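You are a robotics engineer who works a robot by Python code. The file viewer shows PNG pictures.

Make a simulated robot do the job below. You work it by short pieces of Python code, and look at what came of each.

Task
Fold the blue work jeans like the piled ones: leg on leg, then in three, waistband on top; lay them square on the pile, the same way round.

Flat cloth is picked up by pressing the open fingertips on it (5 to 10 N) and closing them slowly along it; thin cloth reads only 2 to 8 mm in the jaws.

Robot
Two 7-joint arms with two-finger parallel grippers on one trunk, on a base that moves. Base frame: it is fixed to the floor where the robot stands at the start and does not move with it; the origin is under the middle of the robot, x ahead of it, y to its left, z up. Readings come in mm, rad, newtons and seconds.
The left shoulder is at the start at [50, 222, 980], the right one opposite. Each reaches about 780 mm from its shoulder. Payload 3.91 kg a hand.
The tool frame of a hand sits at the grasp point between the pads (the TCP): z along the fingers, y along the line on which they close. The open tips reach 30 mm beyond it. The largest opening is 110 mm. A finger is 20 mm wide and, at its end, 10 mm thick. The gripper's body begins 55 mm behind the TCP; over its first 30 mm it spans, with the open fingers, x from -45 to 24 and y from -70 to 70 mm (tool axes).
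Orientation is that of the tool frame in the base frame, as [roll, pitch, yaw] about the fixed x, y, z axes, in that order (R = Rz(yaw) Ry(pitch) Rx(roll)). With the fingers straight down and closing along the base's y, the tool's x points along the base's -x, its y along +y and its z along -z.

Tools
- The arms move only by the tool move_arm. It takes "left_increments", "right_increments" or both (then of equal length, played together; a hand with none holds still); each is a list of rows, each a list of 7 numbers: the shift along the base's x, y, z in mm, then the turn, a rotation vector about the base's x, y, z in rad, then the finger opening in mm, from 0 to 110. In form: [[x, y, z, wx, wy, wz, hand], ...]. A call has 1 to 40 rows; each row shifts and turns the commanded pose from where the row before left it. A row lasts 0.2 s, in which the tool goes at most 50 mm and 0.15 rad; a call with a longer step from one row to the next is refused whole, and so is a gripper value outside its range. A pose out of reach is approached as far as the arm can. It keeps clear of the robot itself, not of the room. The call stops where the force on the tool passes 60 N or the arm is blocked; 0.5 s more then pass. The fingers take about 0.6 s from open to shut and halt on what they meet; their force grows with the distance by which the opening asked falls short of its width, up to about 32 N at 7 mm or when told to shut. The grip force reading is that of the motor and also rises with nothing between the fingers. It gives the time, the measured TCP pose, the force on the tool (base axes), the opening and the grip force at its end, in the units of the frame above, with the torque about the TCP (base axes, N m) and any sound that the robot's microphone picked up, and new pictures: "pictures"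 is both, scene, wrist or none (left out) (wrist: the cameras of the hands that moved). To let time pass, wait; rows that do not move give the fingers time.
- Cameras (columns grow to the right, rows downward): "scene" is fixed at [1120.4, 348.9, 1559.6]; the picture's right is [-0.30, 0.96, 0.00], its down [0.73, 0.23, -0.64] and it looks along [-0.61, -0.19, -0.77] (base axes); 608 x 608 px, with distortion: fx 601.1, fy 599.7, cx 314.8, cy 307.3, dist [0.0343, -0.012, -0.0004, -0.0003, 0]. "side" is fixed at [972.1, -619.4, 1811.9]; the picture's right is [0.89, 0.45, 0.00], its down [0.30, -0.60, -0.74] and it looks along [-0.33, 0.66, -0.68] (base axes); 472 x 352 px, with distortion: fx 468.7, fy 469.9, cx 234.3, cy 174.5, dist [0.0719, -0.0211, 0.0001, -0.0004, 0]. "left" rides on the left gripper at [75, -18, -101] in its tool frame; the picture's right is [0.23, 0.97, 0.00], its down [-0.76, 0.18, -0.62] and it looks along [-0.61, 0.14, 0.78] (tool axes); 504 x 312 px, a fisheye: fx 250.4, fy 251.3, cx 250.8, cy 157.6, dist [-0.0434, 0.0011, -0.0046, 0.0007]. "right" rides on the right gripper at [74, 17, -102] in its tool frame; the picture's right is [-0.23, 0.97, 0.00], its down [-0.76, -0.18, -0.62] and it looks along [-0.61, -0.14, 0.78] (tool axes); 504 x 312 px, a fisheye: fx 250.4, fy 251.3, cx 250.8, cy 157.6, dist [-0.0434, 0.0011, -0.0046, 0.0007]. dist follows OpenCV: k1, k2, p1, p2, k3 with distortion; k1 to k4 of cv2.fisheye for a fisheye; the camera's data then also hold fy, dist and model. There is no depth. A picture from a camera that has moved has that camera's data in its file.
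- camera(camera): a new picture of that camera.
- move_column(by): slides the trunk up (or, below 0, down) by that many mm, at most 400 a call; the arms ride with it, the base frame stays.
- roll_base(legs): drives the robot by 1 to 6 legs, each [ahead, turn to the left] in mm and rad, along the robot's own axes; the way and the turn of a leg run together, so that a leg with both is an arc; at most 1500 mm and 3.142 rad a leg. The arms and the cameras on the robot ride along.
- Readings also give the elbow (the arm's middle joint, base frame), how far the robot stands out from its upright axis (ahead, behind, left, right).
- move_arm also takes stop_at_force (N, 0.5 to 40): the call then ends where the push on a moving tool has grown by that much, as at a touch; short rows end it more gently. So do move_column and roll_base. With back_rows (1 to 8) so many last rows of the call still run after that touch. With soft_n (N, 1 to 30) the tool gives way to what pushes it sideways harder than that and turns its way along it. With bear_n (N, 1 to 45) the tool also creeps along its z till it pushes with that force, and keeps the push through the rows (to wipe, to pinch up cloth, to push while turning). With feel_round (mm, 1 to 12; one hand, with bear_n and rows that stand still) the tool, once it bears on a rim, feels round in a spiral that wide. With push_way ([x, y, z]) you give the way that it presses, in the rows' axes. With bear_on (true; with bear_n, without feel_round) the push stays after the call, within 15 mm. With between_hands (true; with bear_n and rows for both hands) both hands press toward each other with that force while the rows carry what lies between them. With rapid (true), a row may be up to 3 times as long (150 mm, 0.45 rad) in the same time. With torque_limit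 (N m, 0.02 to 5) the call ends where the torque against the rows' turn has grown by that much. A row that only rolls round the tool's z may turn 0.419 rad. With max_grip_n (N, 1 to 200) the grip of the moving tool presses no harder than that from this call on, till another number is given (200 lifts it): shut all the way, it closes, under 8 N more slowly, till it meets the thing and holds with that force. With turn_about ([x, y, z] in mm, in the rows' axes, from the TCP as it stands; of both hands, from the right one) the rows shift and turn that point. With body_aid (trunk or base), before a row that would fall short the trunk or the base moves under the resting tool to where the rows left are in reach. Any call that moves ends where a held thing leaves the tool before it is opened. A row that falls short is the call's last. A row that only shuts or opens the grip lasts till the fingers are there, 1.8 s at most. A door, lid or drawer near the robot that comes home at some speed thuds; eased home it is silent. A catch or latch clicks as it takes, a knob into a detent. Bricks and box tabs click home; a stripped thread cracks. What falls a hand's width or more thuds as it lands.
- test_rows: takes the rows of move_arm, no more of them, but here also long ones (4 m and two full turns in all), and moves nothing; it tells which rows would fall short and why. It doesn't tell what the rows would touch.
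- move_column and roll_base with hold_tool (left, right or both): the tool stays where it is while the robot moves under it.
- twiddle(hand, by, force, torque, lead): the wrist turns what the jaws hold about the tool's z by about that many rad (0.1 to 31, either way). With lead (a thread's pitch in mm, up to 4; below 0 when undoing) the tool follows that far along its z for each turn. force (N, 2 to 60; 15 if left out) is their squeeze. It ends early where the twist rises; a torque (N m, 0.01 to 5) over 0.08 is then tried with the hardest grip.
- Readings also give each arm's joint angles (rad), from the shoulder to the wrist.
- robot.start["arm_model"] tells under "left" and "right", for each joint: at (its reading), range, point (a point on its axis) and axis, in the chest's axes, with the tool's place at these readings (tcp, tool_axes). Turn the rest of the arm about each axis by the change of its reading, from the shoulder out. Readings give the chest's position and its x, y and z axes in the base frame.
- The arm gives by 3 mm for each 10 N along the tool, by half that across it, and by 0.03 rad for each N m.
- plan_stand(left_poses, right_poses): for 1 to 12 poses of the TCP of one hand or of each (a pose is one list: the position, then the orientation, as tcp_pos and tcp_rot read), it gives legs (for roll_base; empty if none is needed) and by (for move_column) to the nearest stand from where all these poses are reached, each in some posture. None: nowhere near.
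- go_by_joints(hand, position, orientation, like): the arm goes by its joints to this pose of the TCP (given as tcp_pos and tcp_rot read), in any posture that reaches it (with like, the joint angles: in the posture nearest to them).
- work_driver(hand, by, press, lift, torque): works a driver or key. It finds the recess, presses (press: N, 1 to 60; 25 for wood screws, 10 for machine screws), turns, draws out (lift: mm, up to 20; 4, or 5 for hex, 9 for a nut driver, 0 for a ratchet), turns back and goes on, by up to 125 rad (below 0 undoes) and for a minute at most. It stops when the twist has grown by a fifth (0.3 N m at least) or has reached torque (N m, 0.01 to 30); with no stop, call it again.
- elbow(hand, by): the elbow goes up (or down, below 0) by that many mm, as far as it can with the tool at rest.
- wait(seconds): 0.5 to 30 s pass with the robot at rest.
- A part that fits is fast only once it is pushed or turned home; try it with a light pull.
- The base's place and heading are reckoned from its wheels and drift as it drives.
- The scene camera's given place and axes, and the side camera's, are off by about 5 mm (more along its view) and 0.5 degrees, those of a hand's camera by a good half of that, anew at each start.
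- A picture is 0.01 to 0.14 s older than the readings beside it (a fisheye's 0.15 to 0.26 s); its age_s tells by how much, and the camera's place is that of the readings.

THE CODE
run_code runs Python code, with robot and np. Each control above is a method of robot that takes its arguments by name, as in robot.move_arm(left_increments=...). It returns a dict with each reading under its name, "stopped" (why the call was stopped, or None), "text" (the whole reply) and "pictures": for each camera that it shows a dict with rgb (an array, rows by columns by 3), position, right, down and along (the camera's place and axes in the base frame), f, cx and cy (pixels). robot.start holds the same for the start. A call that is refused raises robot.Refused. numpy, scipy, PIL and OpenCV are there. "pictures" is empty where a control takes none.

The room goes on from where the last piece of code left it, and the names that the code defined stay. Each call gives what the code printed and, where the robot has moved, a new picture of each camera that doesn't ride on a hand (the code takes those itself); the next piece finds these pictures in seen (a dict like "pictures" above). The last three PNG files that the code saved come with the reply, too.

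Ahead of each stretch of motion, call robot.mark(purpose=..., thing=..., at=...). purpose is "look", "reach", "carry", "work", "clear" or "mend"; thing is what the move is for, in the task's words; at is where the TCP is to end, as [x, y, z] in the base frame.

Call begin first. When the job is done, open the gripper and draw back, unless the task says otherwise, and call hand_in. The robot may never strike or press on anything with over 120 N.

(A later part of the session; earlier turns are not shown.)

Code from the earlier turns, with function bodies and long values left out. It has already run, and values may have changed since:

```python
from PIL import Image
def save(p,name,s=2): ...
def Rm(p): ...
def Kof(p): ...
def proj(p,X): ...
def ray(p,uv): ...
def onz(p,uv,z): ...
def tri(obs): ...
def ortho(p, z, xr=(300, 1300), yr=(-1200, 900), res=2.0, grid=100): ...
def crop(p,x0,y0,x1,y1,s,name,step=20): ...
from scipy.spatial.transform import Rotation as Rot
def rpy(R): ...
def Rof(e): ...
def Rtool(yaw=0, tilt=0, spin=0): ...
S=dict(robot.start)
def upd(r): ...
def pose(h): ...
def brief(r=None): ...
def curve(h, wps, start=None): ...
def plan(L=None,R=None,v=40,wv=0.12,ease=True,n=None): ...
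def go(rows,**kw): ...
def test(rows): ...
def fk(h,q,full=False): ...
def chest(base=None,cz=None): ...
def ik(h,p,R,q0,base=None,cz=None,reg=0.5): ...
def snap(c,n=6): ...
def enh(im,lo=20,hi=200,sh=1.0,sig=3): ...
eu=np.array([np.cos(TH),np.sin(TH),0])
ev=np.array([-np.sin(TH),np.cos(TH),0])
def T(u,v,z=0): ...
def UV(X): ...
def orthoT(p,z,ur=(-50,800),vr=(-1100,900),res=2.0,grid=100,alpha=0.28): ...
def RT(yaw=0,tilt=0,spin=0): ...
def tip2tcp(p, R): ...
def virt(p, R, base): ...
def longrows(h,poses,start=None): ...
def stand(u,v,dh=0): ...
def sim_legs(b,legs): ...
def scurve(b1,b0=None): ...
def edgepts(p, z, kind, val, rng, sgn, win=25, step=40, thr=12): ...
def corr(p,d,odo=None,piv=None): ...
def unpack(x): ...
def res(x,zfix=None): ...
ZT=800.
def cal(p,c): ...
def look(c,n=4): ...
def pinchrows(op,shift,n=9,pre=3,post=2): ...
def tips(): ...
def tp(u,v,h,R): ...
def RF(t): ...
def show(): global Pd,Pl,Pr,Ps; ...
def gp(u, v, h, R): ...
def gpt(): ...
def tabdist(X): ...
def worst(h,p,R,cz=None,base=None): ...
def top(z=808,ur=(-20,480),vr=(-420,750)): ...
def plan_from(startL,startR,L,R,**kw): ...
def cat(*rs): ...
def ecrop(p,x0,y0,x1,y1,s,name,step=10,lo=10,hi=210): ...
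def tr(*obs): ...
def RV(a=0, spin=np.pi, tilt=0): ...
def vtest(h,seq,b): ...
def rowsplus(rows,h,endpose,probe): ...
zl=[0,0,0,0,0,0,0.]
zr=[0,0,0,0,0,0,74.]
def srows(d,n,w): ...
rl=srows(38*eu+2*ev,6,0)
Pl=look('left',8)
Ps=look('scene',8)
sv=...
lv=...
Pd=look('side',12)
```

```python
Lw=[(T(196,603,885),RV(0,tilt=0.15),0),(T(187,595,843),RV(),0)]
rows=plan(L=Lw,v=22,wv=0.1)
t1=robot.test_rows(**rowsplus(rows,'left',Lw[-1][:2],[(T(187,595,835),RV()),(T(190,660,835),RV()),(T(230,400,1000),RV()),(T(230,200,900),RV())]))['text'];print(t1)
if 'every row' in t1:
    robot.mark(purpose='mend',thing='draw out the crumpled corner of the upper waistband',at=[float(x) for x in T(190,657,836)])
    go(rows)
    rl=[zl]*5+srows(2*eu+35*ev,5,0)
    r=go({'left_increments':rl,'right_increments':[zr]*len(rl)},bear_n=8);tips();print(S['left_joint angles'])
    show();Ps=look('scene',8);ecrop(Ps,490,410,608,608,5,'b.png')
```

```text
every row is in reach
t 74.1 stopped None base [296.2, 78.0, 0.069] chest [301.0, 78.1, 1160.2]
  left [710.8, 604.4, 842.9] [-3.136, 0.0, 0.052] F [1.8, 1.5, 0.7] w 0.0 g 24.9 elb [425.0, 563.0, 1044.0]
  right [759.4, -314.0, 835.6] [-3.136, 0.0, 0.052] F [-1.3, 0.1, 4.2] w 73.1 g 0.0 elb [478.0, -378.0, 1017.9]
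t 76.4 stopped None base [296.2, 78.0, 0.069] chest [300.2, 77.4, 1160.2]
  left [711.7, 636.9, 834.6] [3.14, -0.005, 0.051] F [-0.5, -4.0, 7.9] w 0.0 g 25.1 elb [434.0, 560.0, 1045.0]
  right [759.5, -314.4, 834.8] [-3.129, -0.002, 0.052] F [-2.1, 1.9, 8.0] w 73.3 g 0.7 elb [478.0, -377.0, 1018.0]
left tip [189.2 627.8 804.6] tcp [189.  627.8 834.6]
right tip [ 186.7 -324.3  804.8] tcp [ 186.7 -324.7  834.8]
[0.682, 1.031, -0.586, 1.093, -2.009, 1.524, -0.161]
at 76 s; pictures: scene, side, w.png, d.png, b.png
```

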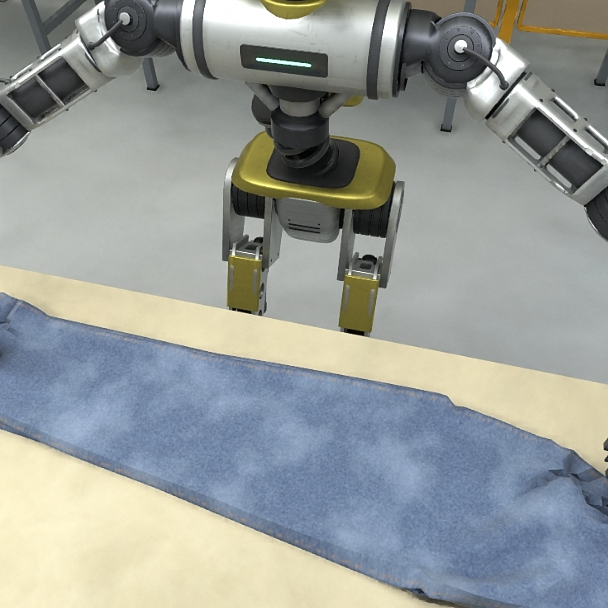

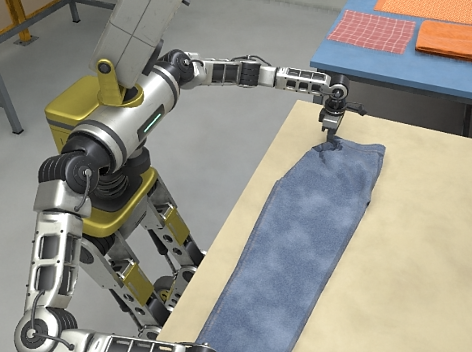

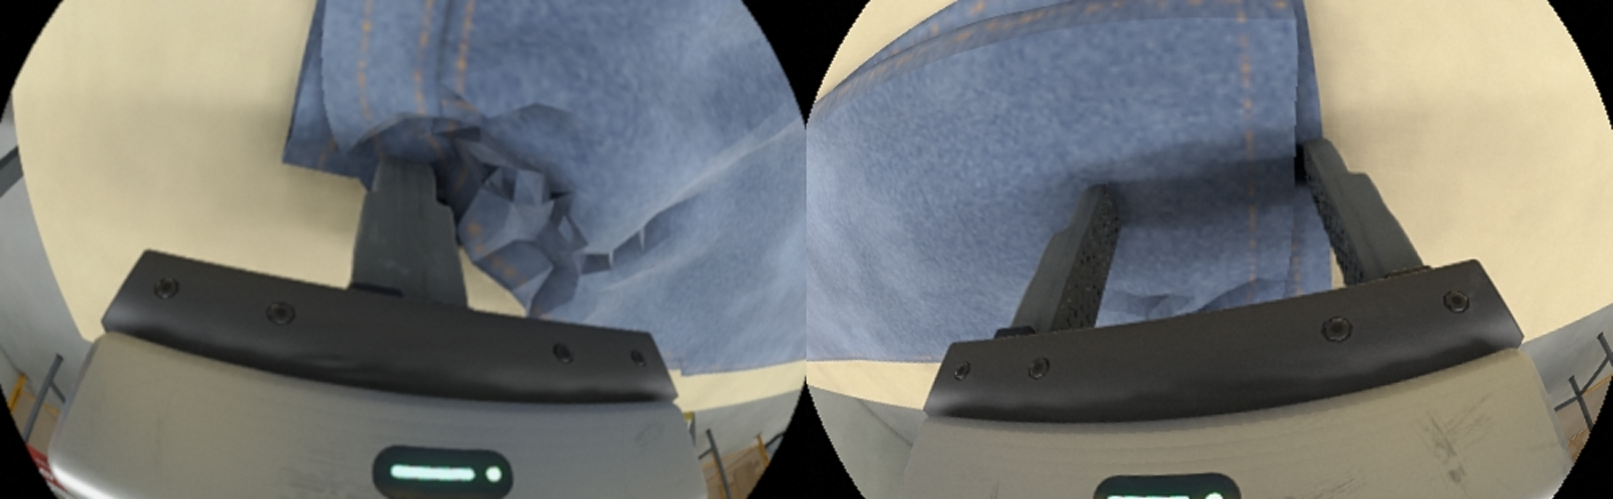

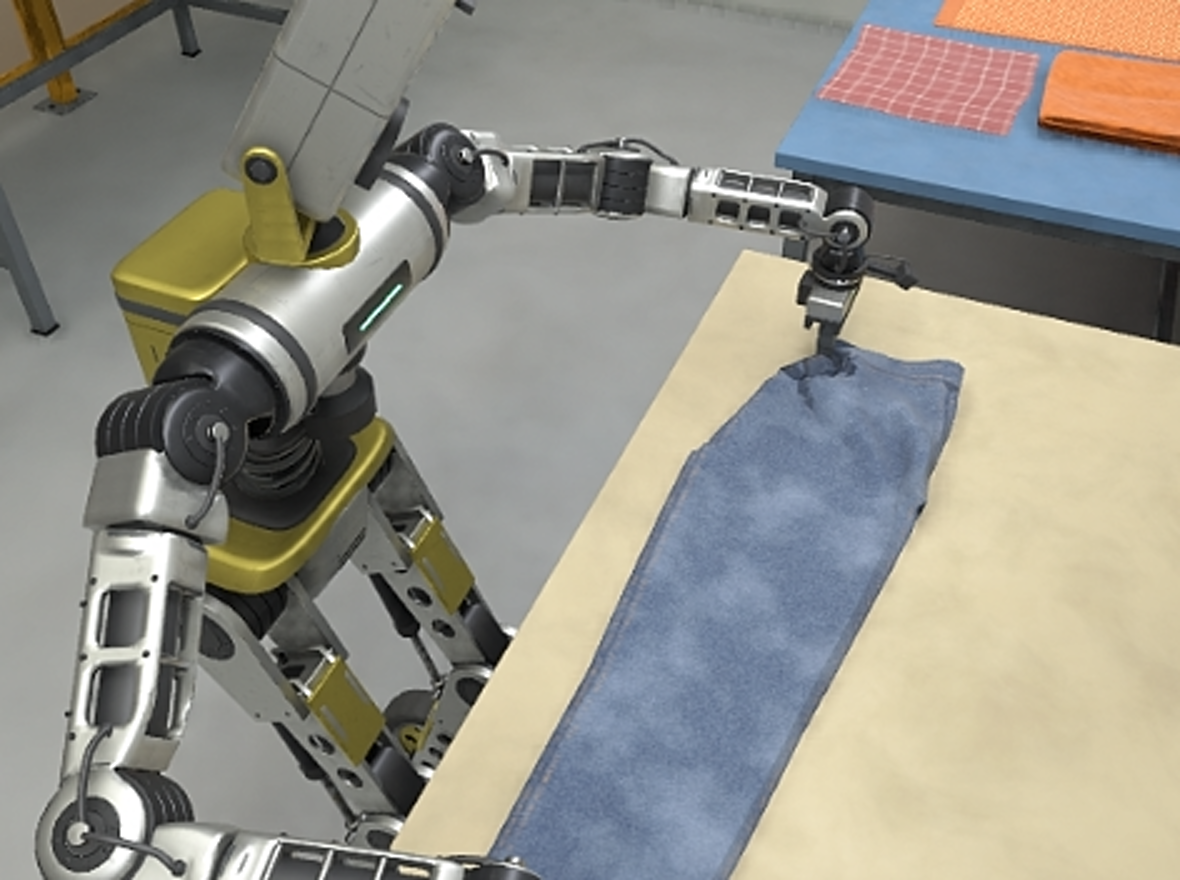

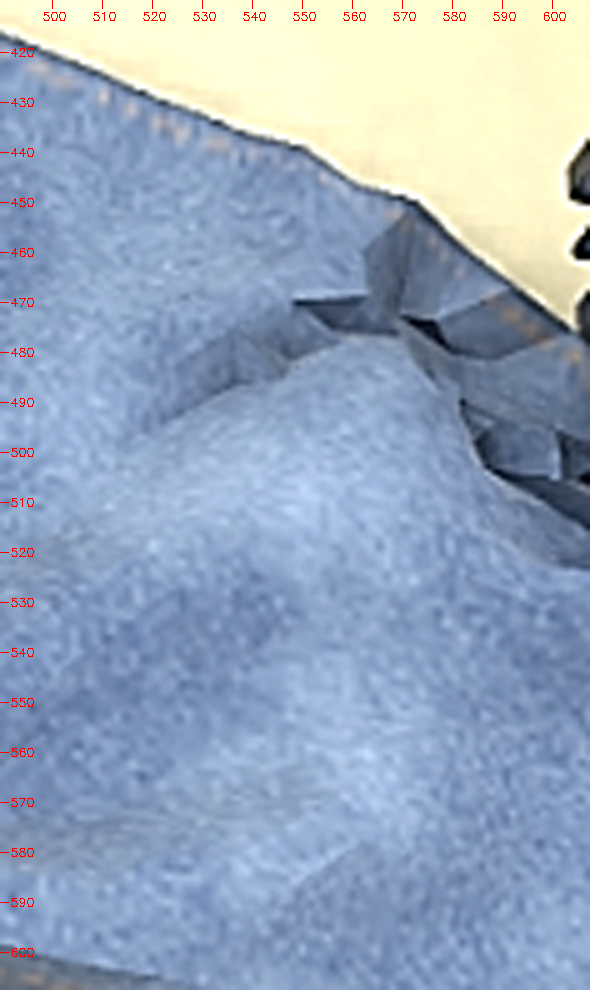

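```python
rl=srows(-6*eu+16*ev,3,0)+srows(-16*eu+14*ev,4,0)+[zl]*2
r=go({'left_increments':rl,'right_increments':[zr]*len(rl)},bear_n=8);tips()
show();Ps=look('scene',8);ecrop(Ps,490,410,608,608,5,'b.png')
Image.fromarray(np.hstack([enh(orthoT(Pl,808,(80,400),(420,720),0.5,20,0.15),10,210,0.5,4),enh(orthoT(Pd,812,(80,400),(420,720),0.5,20,0.15),10,210,0.5,4)])).save('d.png')
```

```text
t 78.4 stopped None base [296.2, 78.0, 0.069] chest [300.4, 77.5, 1160.3]
  left [688.4, 666.8, 832.3] [-3.142, -0.009, 0.051] F [1.5, -4.1, 5.9] w 0.0 g 25.3 elb [418.0, 569.0, 1052.0]
  right [759.6, -314.4, 834.8] [-3.131, -0.002, 0.052] F [-2.2, 1.8, 7.8] w 73.3 g 0.7 elb [478.0, -377.0, 1018.0]
left tip [167.6 658.9 802.3] tcp [167.3 658.9 832.3]
right tip [ 186.8 -324.4  804.8] tcp [ 186.8 -324.7  834.8]
at 78 s; pictures: scene, side, w.png, b.png, d.png
```

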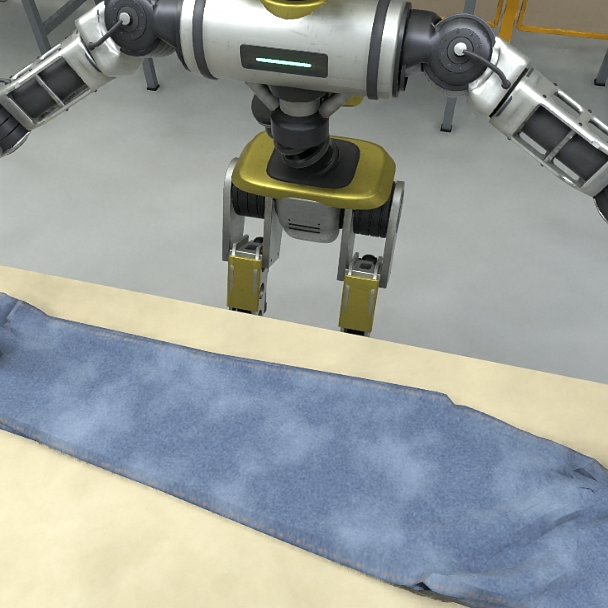

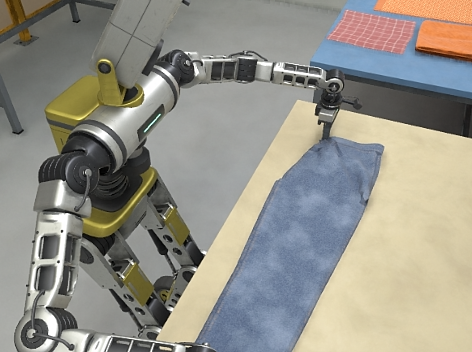

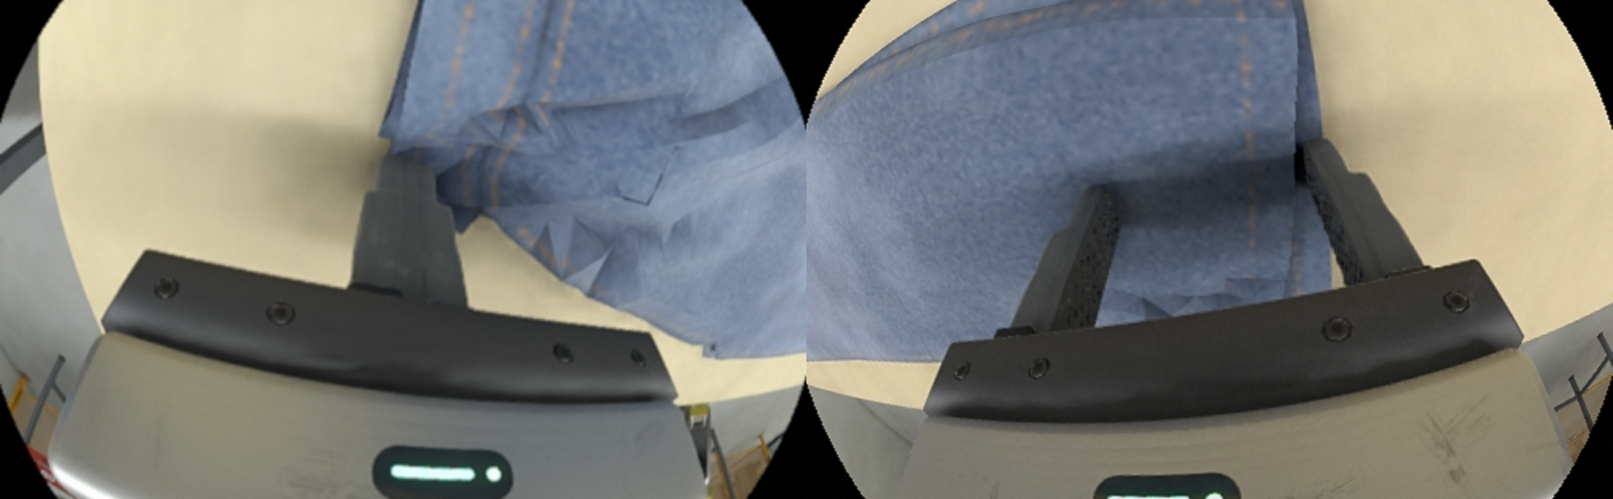

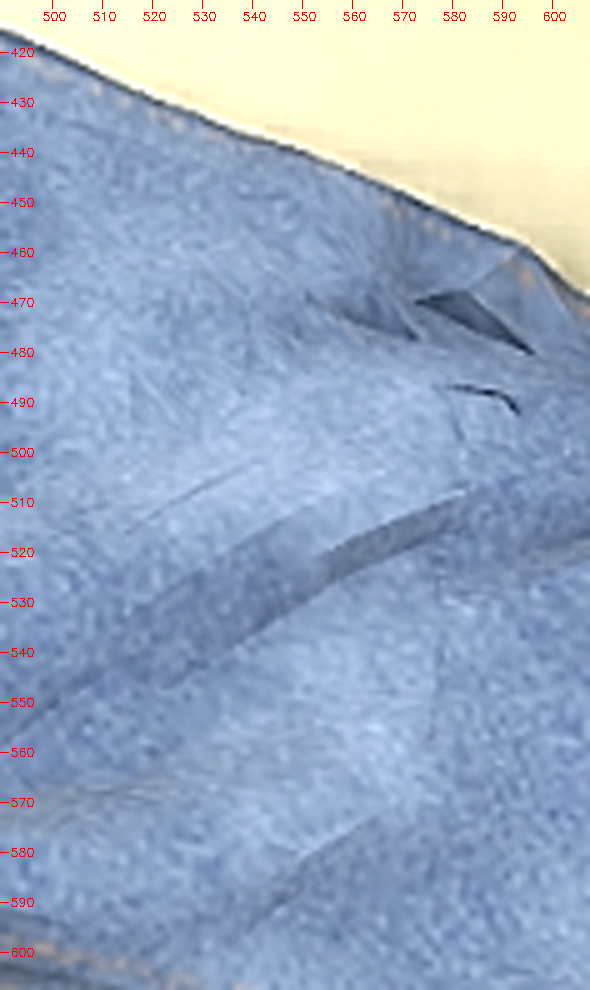

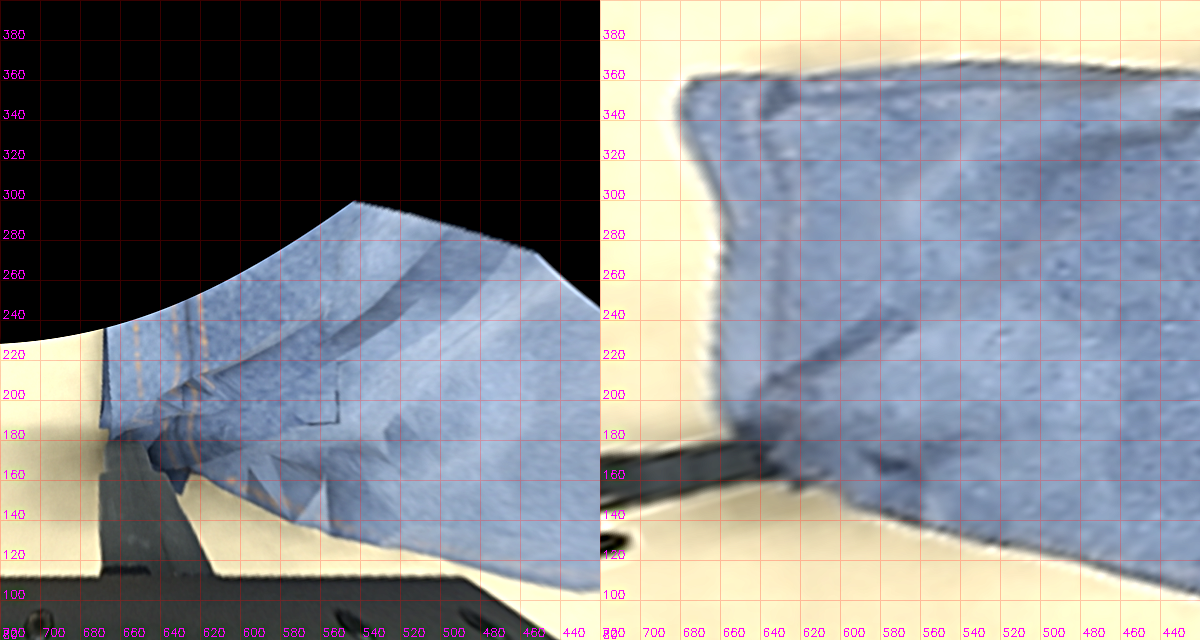

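```python
robot.mark(purpose='work',thing='pinch up both hems',at=[float(x) for x in pose('right')[0]+30*ev])
r=go({'right_increments':pinchrows(74,31*ev,n=9,pre=1,post=2)},bear_n=9);tips();show()
```

```text
t 81.0 stopped None base [296.2, 78.0, 0.069] chest [300.6, 77.4, 1160.2]
  left [688.3, 666.9, 832.3] [-3.14, -0.009, 0.051] F [2.2, -1.8, 7.2] w 0.0 g 25.3 elb [418.0, 569.0, 1052.0]
  right [757.6, -286.0, 835.4] [3.142, -0.007, 0.051] F [-0.2, -3.4, 8.4] w 7.9 g 30.5 elb [482.0, -372.0, 1011.0]
left tip [167.5 659.1 802.3] tcp [167.2 659.  832.3]
right tip [ 186.5 -296.2  805.4] tcp [ 186.3 -296.2  835.4]
at 81 s; pictures: scene, side, w.png, d.png
```

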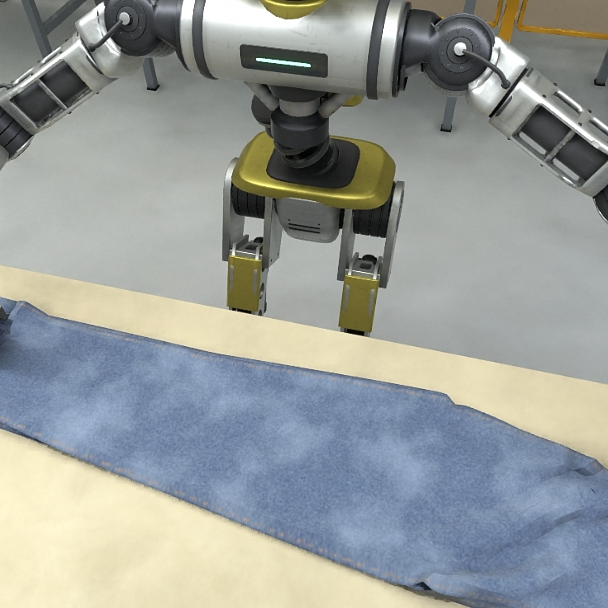

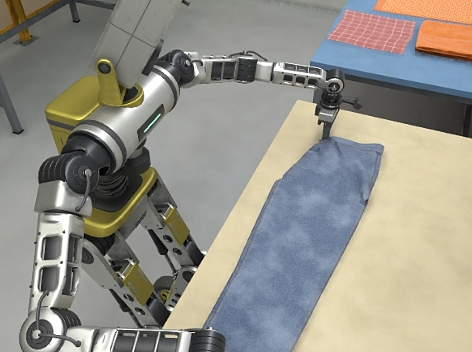

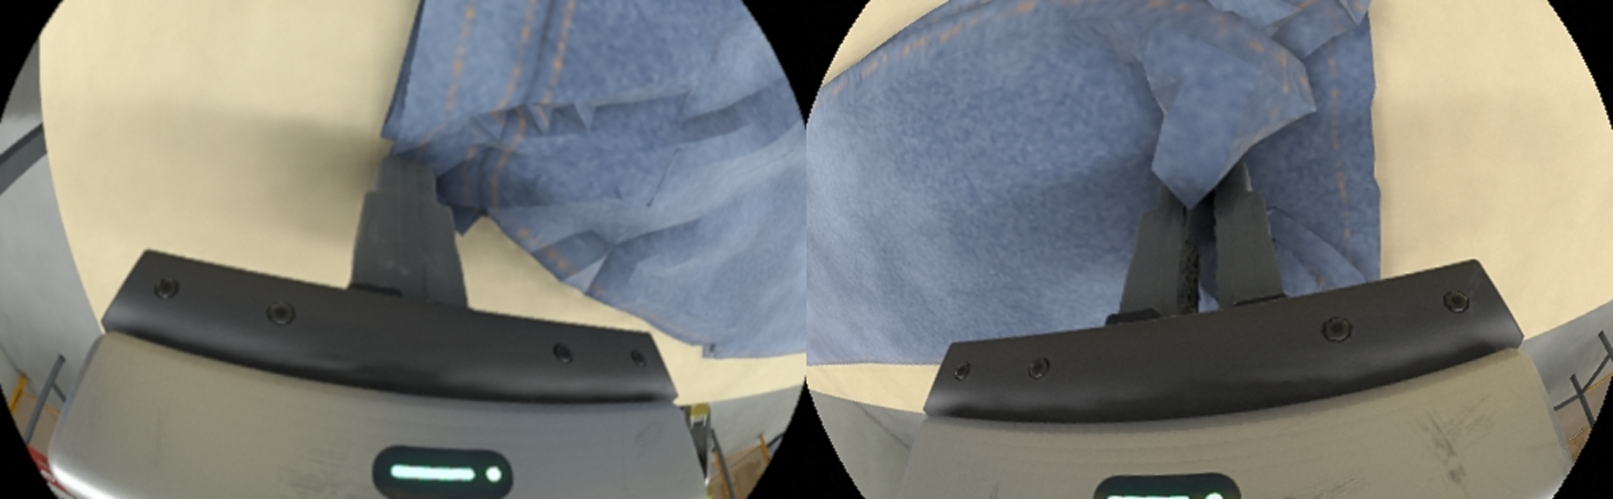

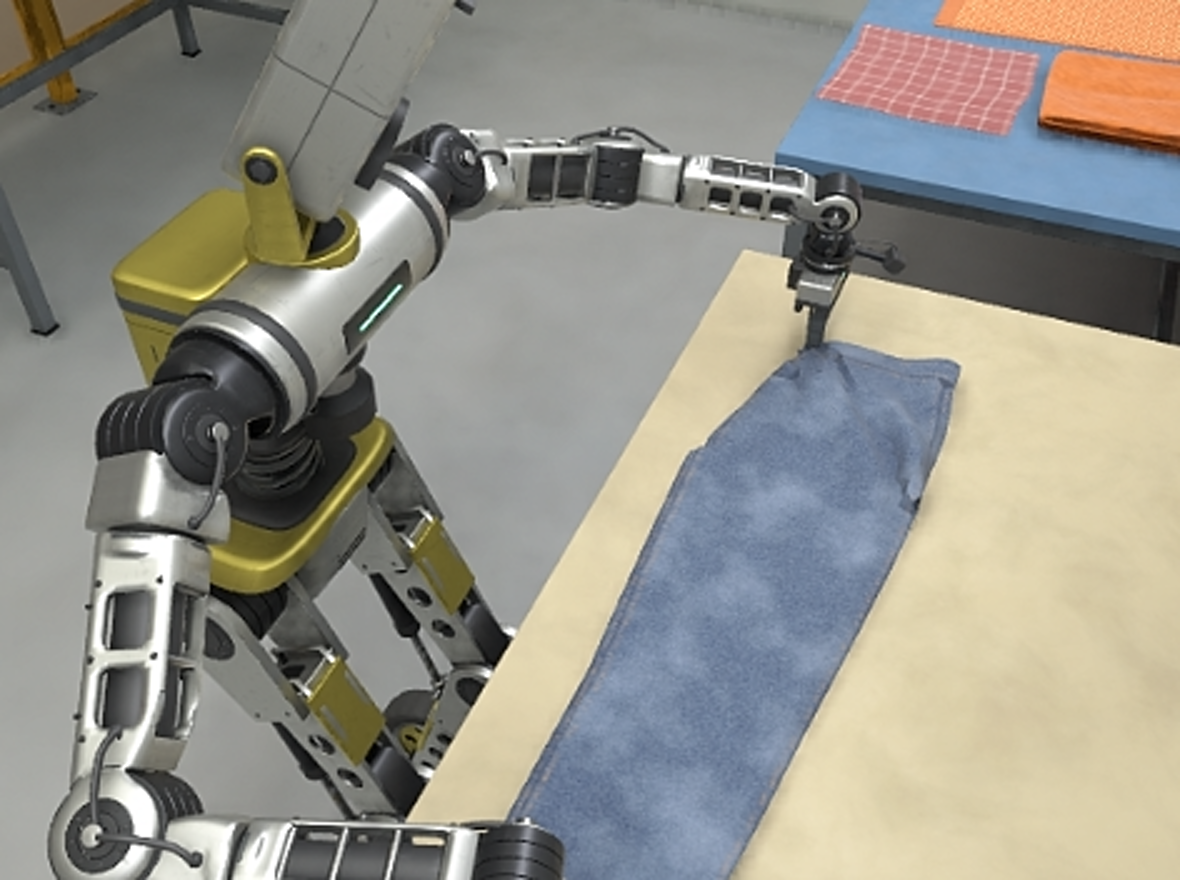

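```python
Pr=look('right',8)
Image.fromarray(enh(orthoT(Pr,803,(60,280),(-420,-180),0.3,20,0.15),10,210,0.5,4)).save('o.png')
ecrop(Pr,150,0,420,215,4.5,'a.png')
```

```text
at 81 s; pictures: o.png, a.png
```

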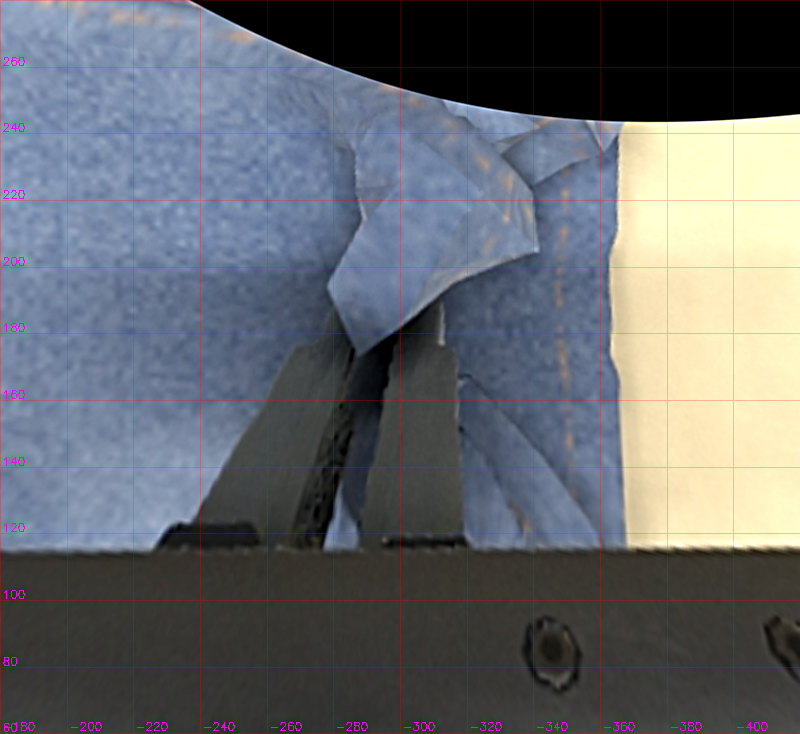

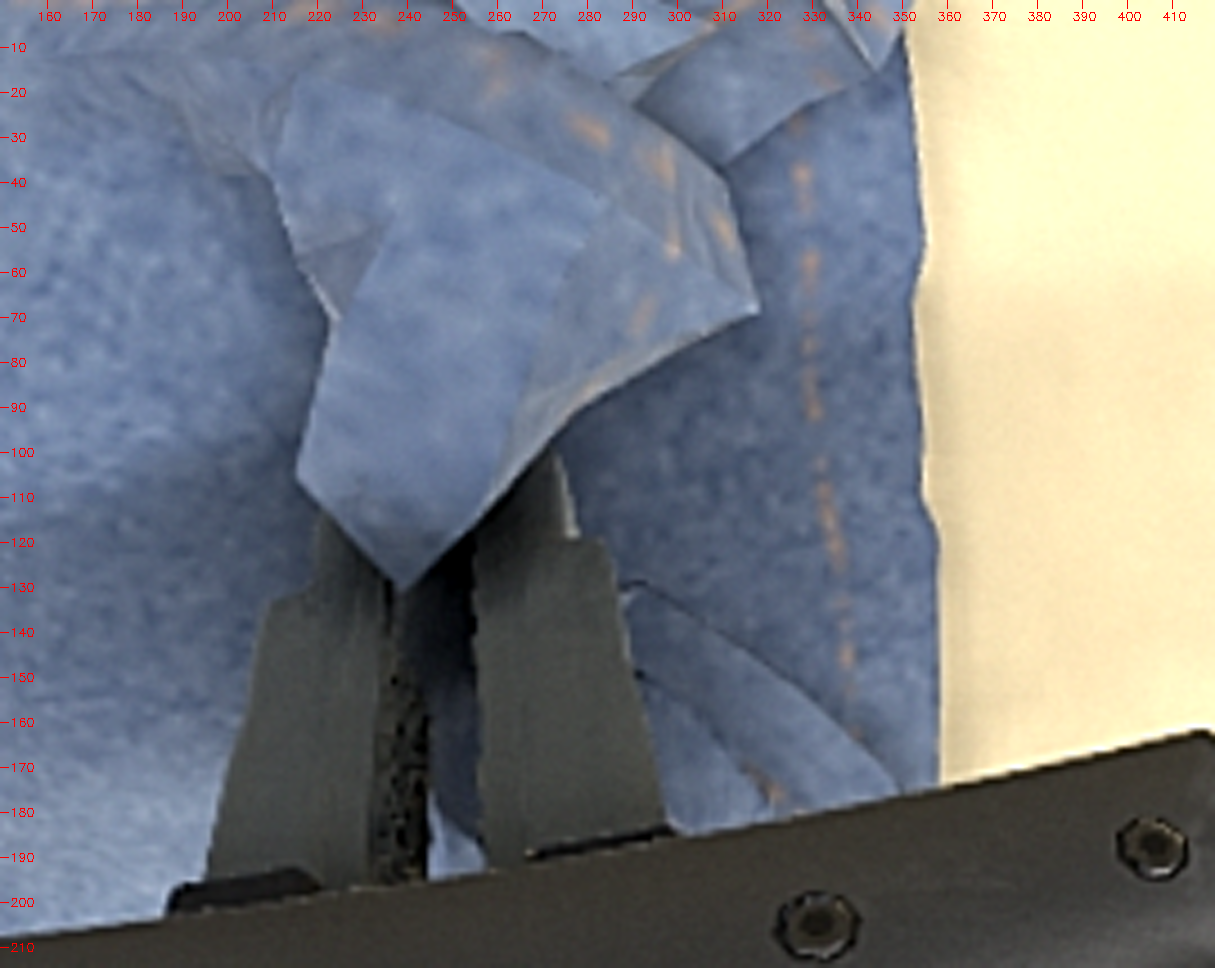

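```python
def edgepose(E_,a,w,side):
    # TCP pose such that the tip edge of the pad on the given side (+1: +v) is at E_
    R=RV(a);yv=R[:,1]*np.sign(R[:,1]@ev)
    return np.array(E_)-30*R[:,2]-side*yv*w/2,R
def rows_of(poses,start):
    p0,R0=start;rows=[]
    for p,R,w in poses:
        rows.append([float(x) for x in list(p-p0)+list(Rot.from_matrix(R@R0.T).as_rotvec())]+[float(w)]);p0,R0=p,R
    return rows
p,R=pose('right');E0=p+30*R[:,2]+ev*7.9/2;print(UV(E0))
ps=[edgepose(E0+[0,0,0.8],a,w,1)+(w,) for w,a in[(20,0),(34,0),(48,0.01),(62,0.025),(62,0.042)]]
robot.mark(purpose='mend',thing='pinch both hems anew',at=[float(x) for x in p])
r=go({'right_increments':rows_of(ps,(p,R))});tips()
r=go({'right_increments':[[0,0,0,0,0,0,62.]]*3},bear_n=9);tips();print(S['right_ft_torque'])
Pr=look('right',8)
Image.fromarray(enh(orthoT(Pr,803,(60,280),(-420,-180),0.3,20,0.15),10,210,0.5,4)).save('o.png')
ecrop(Pr,150,0,420,215,4.5,'a.png')
```

```text
[ 186.4649 -292.2605  805.4007]
t 82.5 stopped None base [296.2, 78.0, 0.069] chest [300.5, 77.7, 1160.2]
  left [688.3, 667.0, 832.2] [-3.14, -0.011, 0.052] F [2.2, -1.9, 7.8] w 0.0 g 24.2 elb [417.0, 569.0, 1052.0]
  right [759.9, -312.2, 834.0] [-3.096, 0.002, 0.058] F [-0.2, 2.4, 7.7] w 62.3 g 0.2 elb [478.0, -377.0, 1018.0]
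left tip [167.6 659.2 802.2] tcp [167.3 659.1 832.2]
right tip [ 187.1 -321.1  804. ] tcp [ 187.2 -322.5  834. ]
t 83.2 stopped None base [296.2, 78.0, 0.069] chest [300.5, 77.7, 1160.2]
  left [688.3, 667.0, 832.3] [-3.14, -0.009, 0.052] F [2.2, -2.2, 7.8] w 0.0 g 25.2 elb [417.0, 569.0, 1052.0]
  right [759.8, -312.1, 833.9] [-3.098, 0.0, 0.058] F [0.2, 2.2, 9.8] w 62.3 g 0.2 elb [478.0, -378.0, 1018.0]
left tip [167.5 659.2 802.3] tcp [167.3 659.1 832.3]
right tip [ 187.1 -321.1  803.9] tcp [ 187.1 -322.4  833.9]
[-0.2, 0.06, 0.05]
at 83 s; pictures: scene, side, o.png, a.png
```

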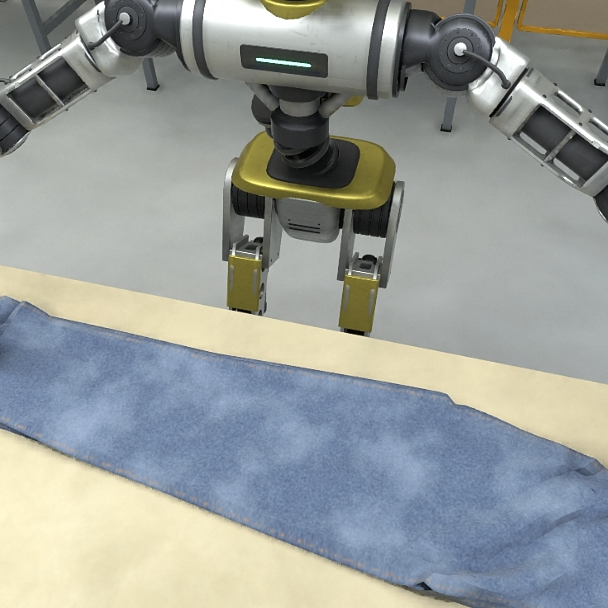

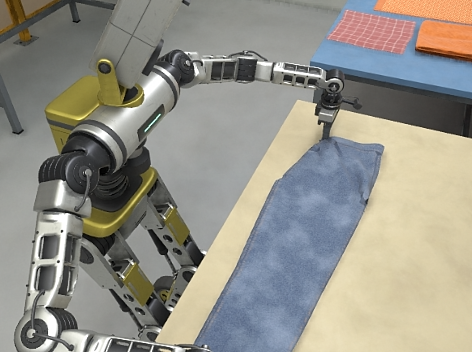

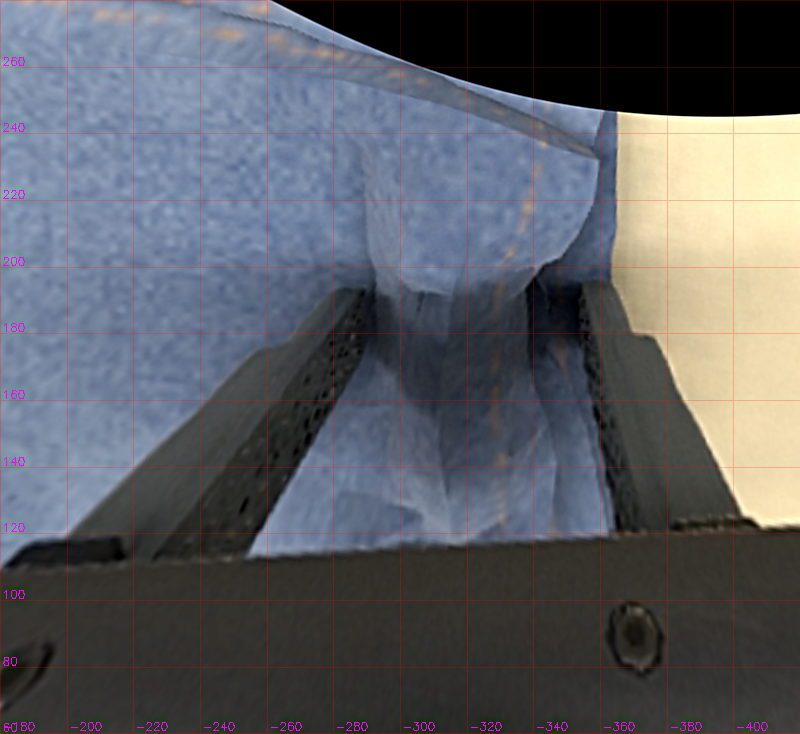

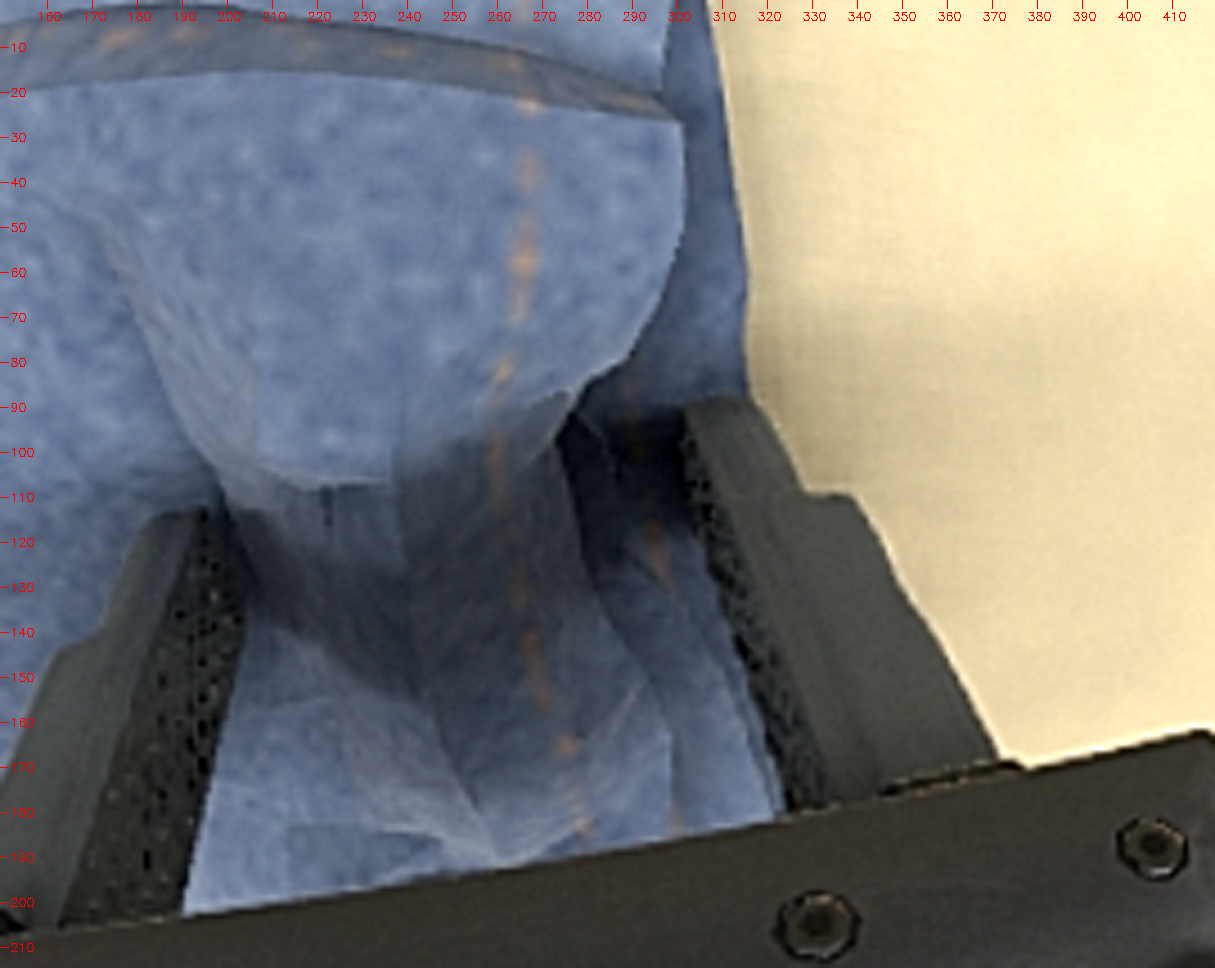

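```python
p,R=pose('right');yv=R[:,1]*np.sign(R[:,1]@ev);E0=p+30*R[:,2]+yv*62/2
start=edgepose(E0,0.043,62,1)
ws=[56,50,44,38,32,26,20,14]
ps=[edgepose(E0,3.1/(w+10),w,1)+(w,) for w in ws]
ps+=[ps[-1][:2]+(w,) for w in(7,0,0)]
r=go({'right_increments':rows_of(ps,start)},bear_n=9,push_way=[0,0,-1]);tips();print(S['right_ft_torque'])
Pr=look('right',8)
Image.fromarray(enh(orthoT(Pr,803,(60,280),(-420,-180),0.3,20,0.15),10,210,0.5,4)).save('o.png')
ecrop(Pr,150,0,420,215,4.5,'a.png')
```

```text
t 85.8 stopped None base [296.2, 78.0, 0.069] chest [300.6, 77.4, 1160.2]
  left [688.3, 666.9, 832.3] [-3.14, -0.009, 0.052] F [2.6, -1.6, 8.0] w 0.0 g 24.9 elb [417.0, 569.0, 1052.0]
  right [759.0, -292.6, 834.0] [-3.016, 0.005, 0.058] F [-1.7, -3.3, 8.6] w 14.2 g 30.9 elb [479.0, -374.0, 1013.0]
left tip [167.5 659.1 802.3] tcp [167.2 659.  832.3]
right tip [ 187.1 -299.1  804.2] tcp [ 187.3 -302.9  834. ]
[0.11, -0.24, 0.12]
at 86 s; pictures: scene, side, o.png, a.png
```

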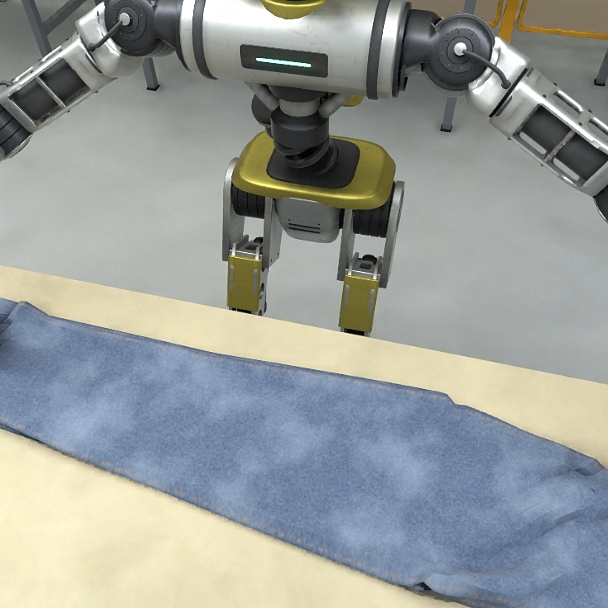

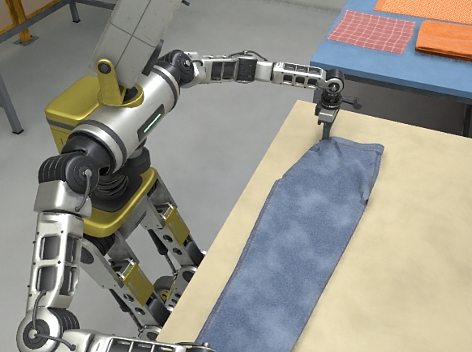

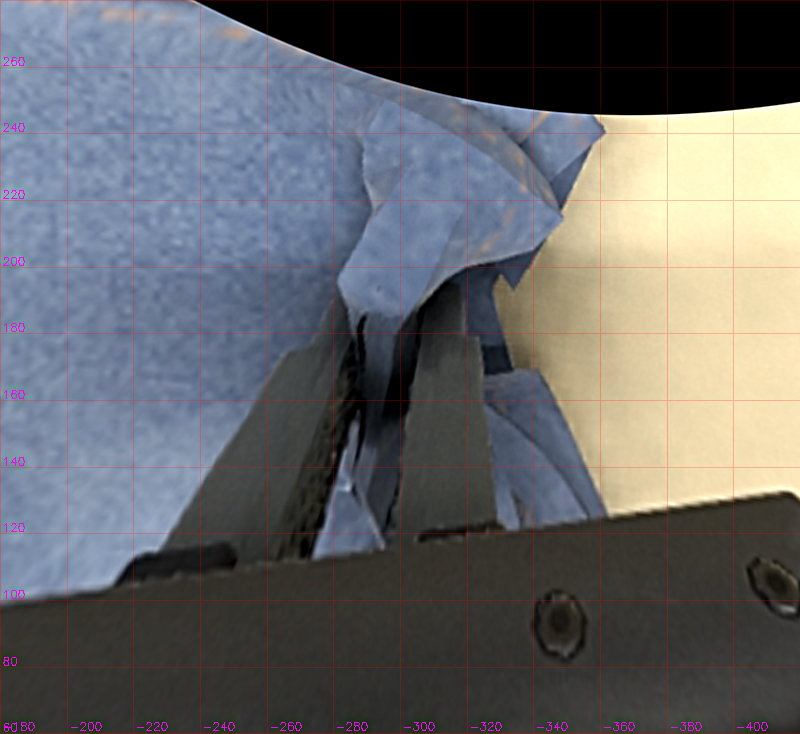

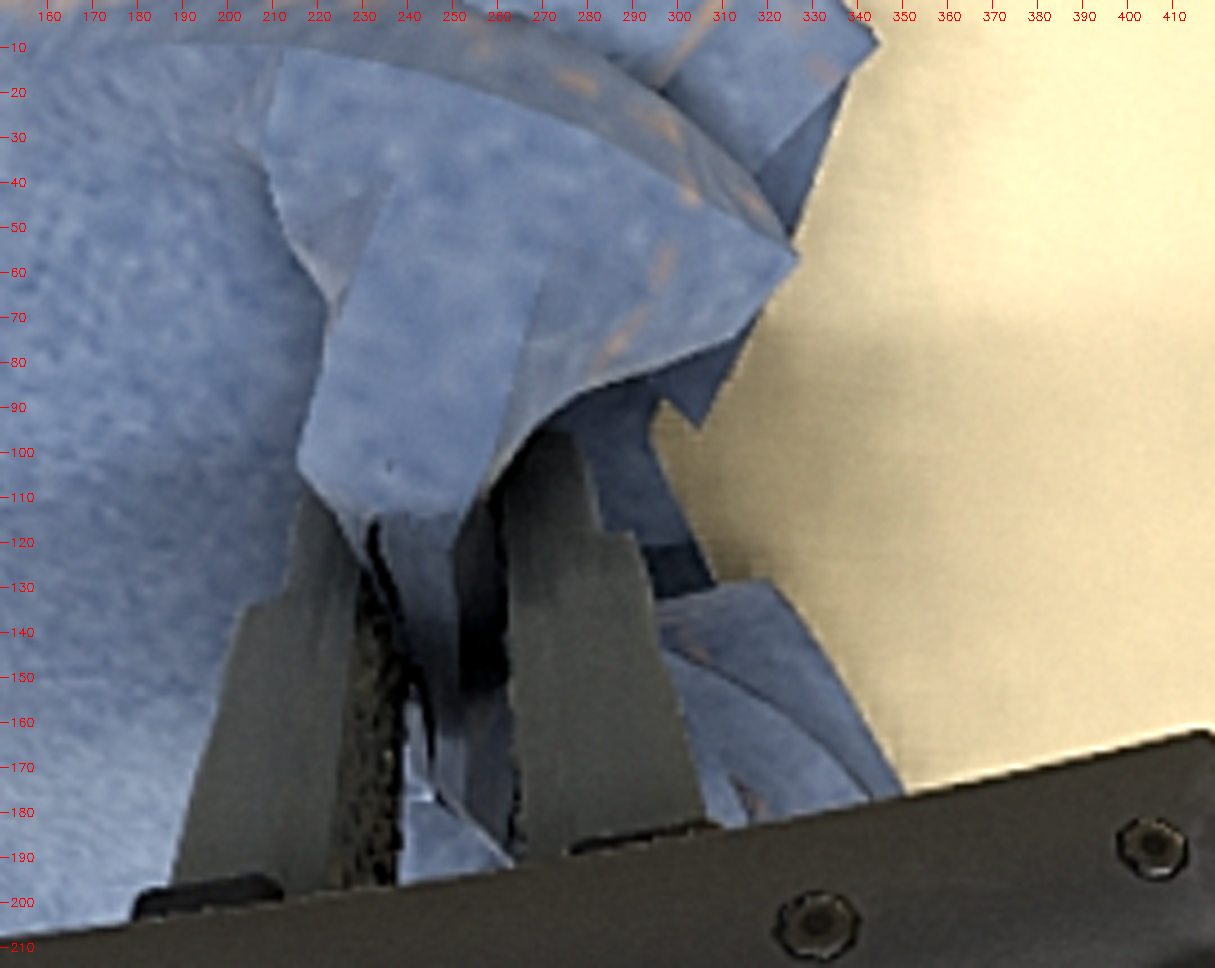

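```python
def mo(u,v,h,a,tilt=0):
    R=RV(a,tilt=tilt);return (T(u,v,ZT+h)-30*R[:,2],R,0)
def hemfold(ae,te=0):
    return [mo(187,-262,62,0.1),mo(187,-180,148,0.0),mo(187,-50,212,ae*0.4,te*0.3),mo(187,65,172,ae*0.7,te*0.6),mo(187,160,95,ae,te),mo(187,212,28,ae,te)]
for ae,te in [(0,0),(-0.15,0),(-0.3,0),(-0.45,0),(-0.3,0.25)]:
    print(ae,te,end=' ');test(plan(R=hemfold(ae,te),v=32))
```

```text
0 0 22 rows: every row is in reach
-0.15 0 22 rows: every row is in reach
-0.3 0 23 rows: right hand would fall short: row 22, 23 (row 22: joint 2 at its end (1 is at the shoulder); short by 7.0 mm and 0.0 rad; no clear posture reaches the last pose from here; it does with the base 100.0 mm ahead and 0.0 to the left; it does with the tool turned by [0.262, 0.017, 0.0] rad about the base axes; with body_aid the robot looks for a place from which the rows are in reach)
-0.45 0 23 rows: right hand would fall short: row 21, 22, 23 (row 21: joint 2 at its end (1 is at the shoulder); short by 21.0 mm and 0.0 rad; no clear posture reaches the last pose from here; it does with the tool turned by [0.524, 0.035, 0.0] rad about the base axes; with body_aid the robot looks for a place from which the rows are in reach)
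-0.3 0.25 23 rows: every row is in reach
at 86 s; pictures: scene, side
```

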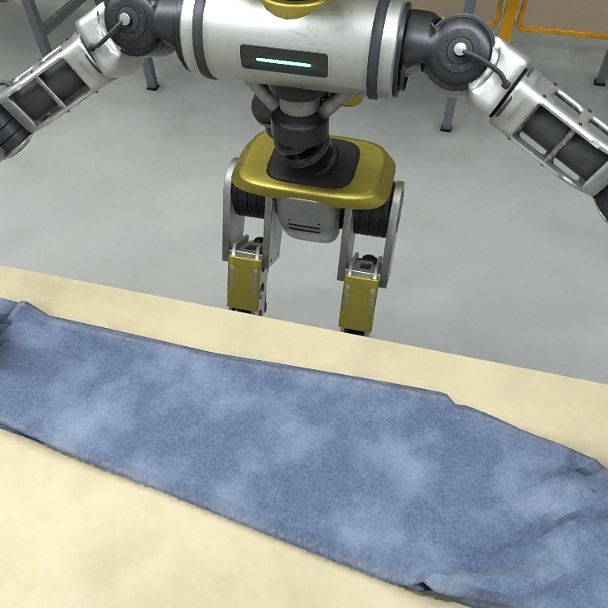

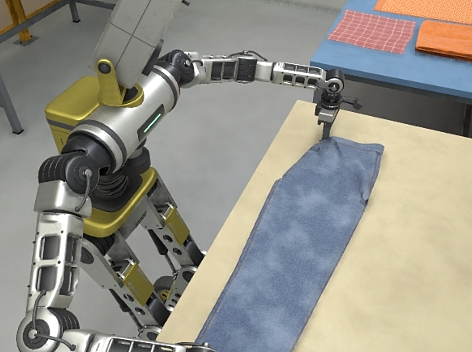

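```python
HF=hemfold(-0.22,0.05)
Lw=[(T(172,657,872),RV(),10),(T(215,640,905),RV(0,tilt=0.12),50),(T(250,622,925),RV(0,tilt=0.25),84)]
rows=plan(Lw,HF[:3],v=30);t_=test(rows)
if 'every row' in t_['text']:
    robot.mark(purpose='work',thing='fold the hem third over the middle',at=[float(x) for x in HF[-1][0]])
    go(rows);tips();show();save(Ps,'s.png',1.6);print(S['left_joint angles'],S['right_joint angles'])
```

```text
13 rows: every row is in reach
t 88.9 stopped None base [296.2, 78.0, 0.069] chest [301.5, 77.7, 1157.8]
  left [771.8, 635.2, 921.7] [3.14, -0.241, 0.051] F [-0.2, 0.4, 0.5] w 84.1 g 0.1 elb [450.0, 562.0, 1063.0]
  right [743.5, -36.6, 1037.6] [3.06, -0.012, 0.049] F [-2.1, -0.1, -0.7] w 8.5 g 30.1 elb [627.0, -283.0, 1187.0]
left tip [246.4 622.9 890.2] tcp [249.  623.  921.7]
right tip [ 185.7  -48.9 1007.7] tcp [ 185.3  -46.4 1037.6]
[0.838, 1.033, -0.524, 1.145, -2.021, 1.517, -0.138] [1.681, 0.634, -1.484, 1.785, -1.494, 1.773, 1.175]
at 91 s; pictures: scene, side, w.png, d.png, s.png
```

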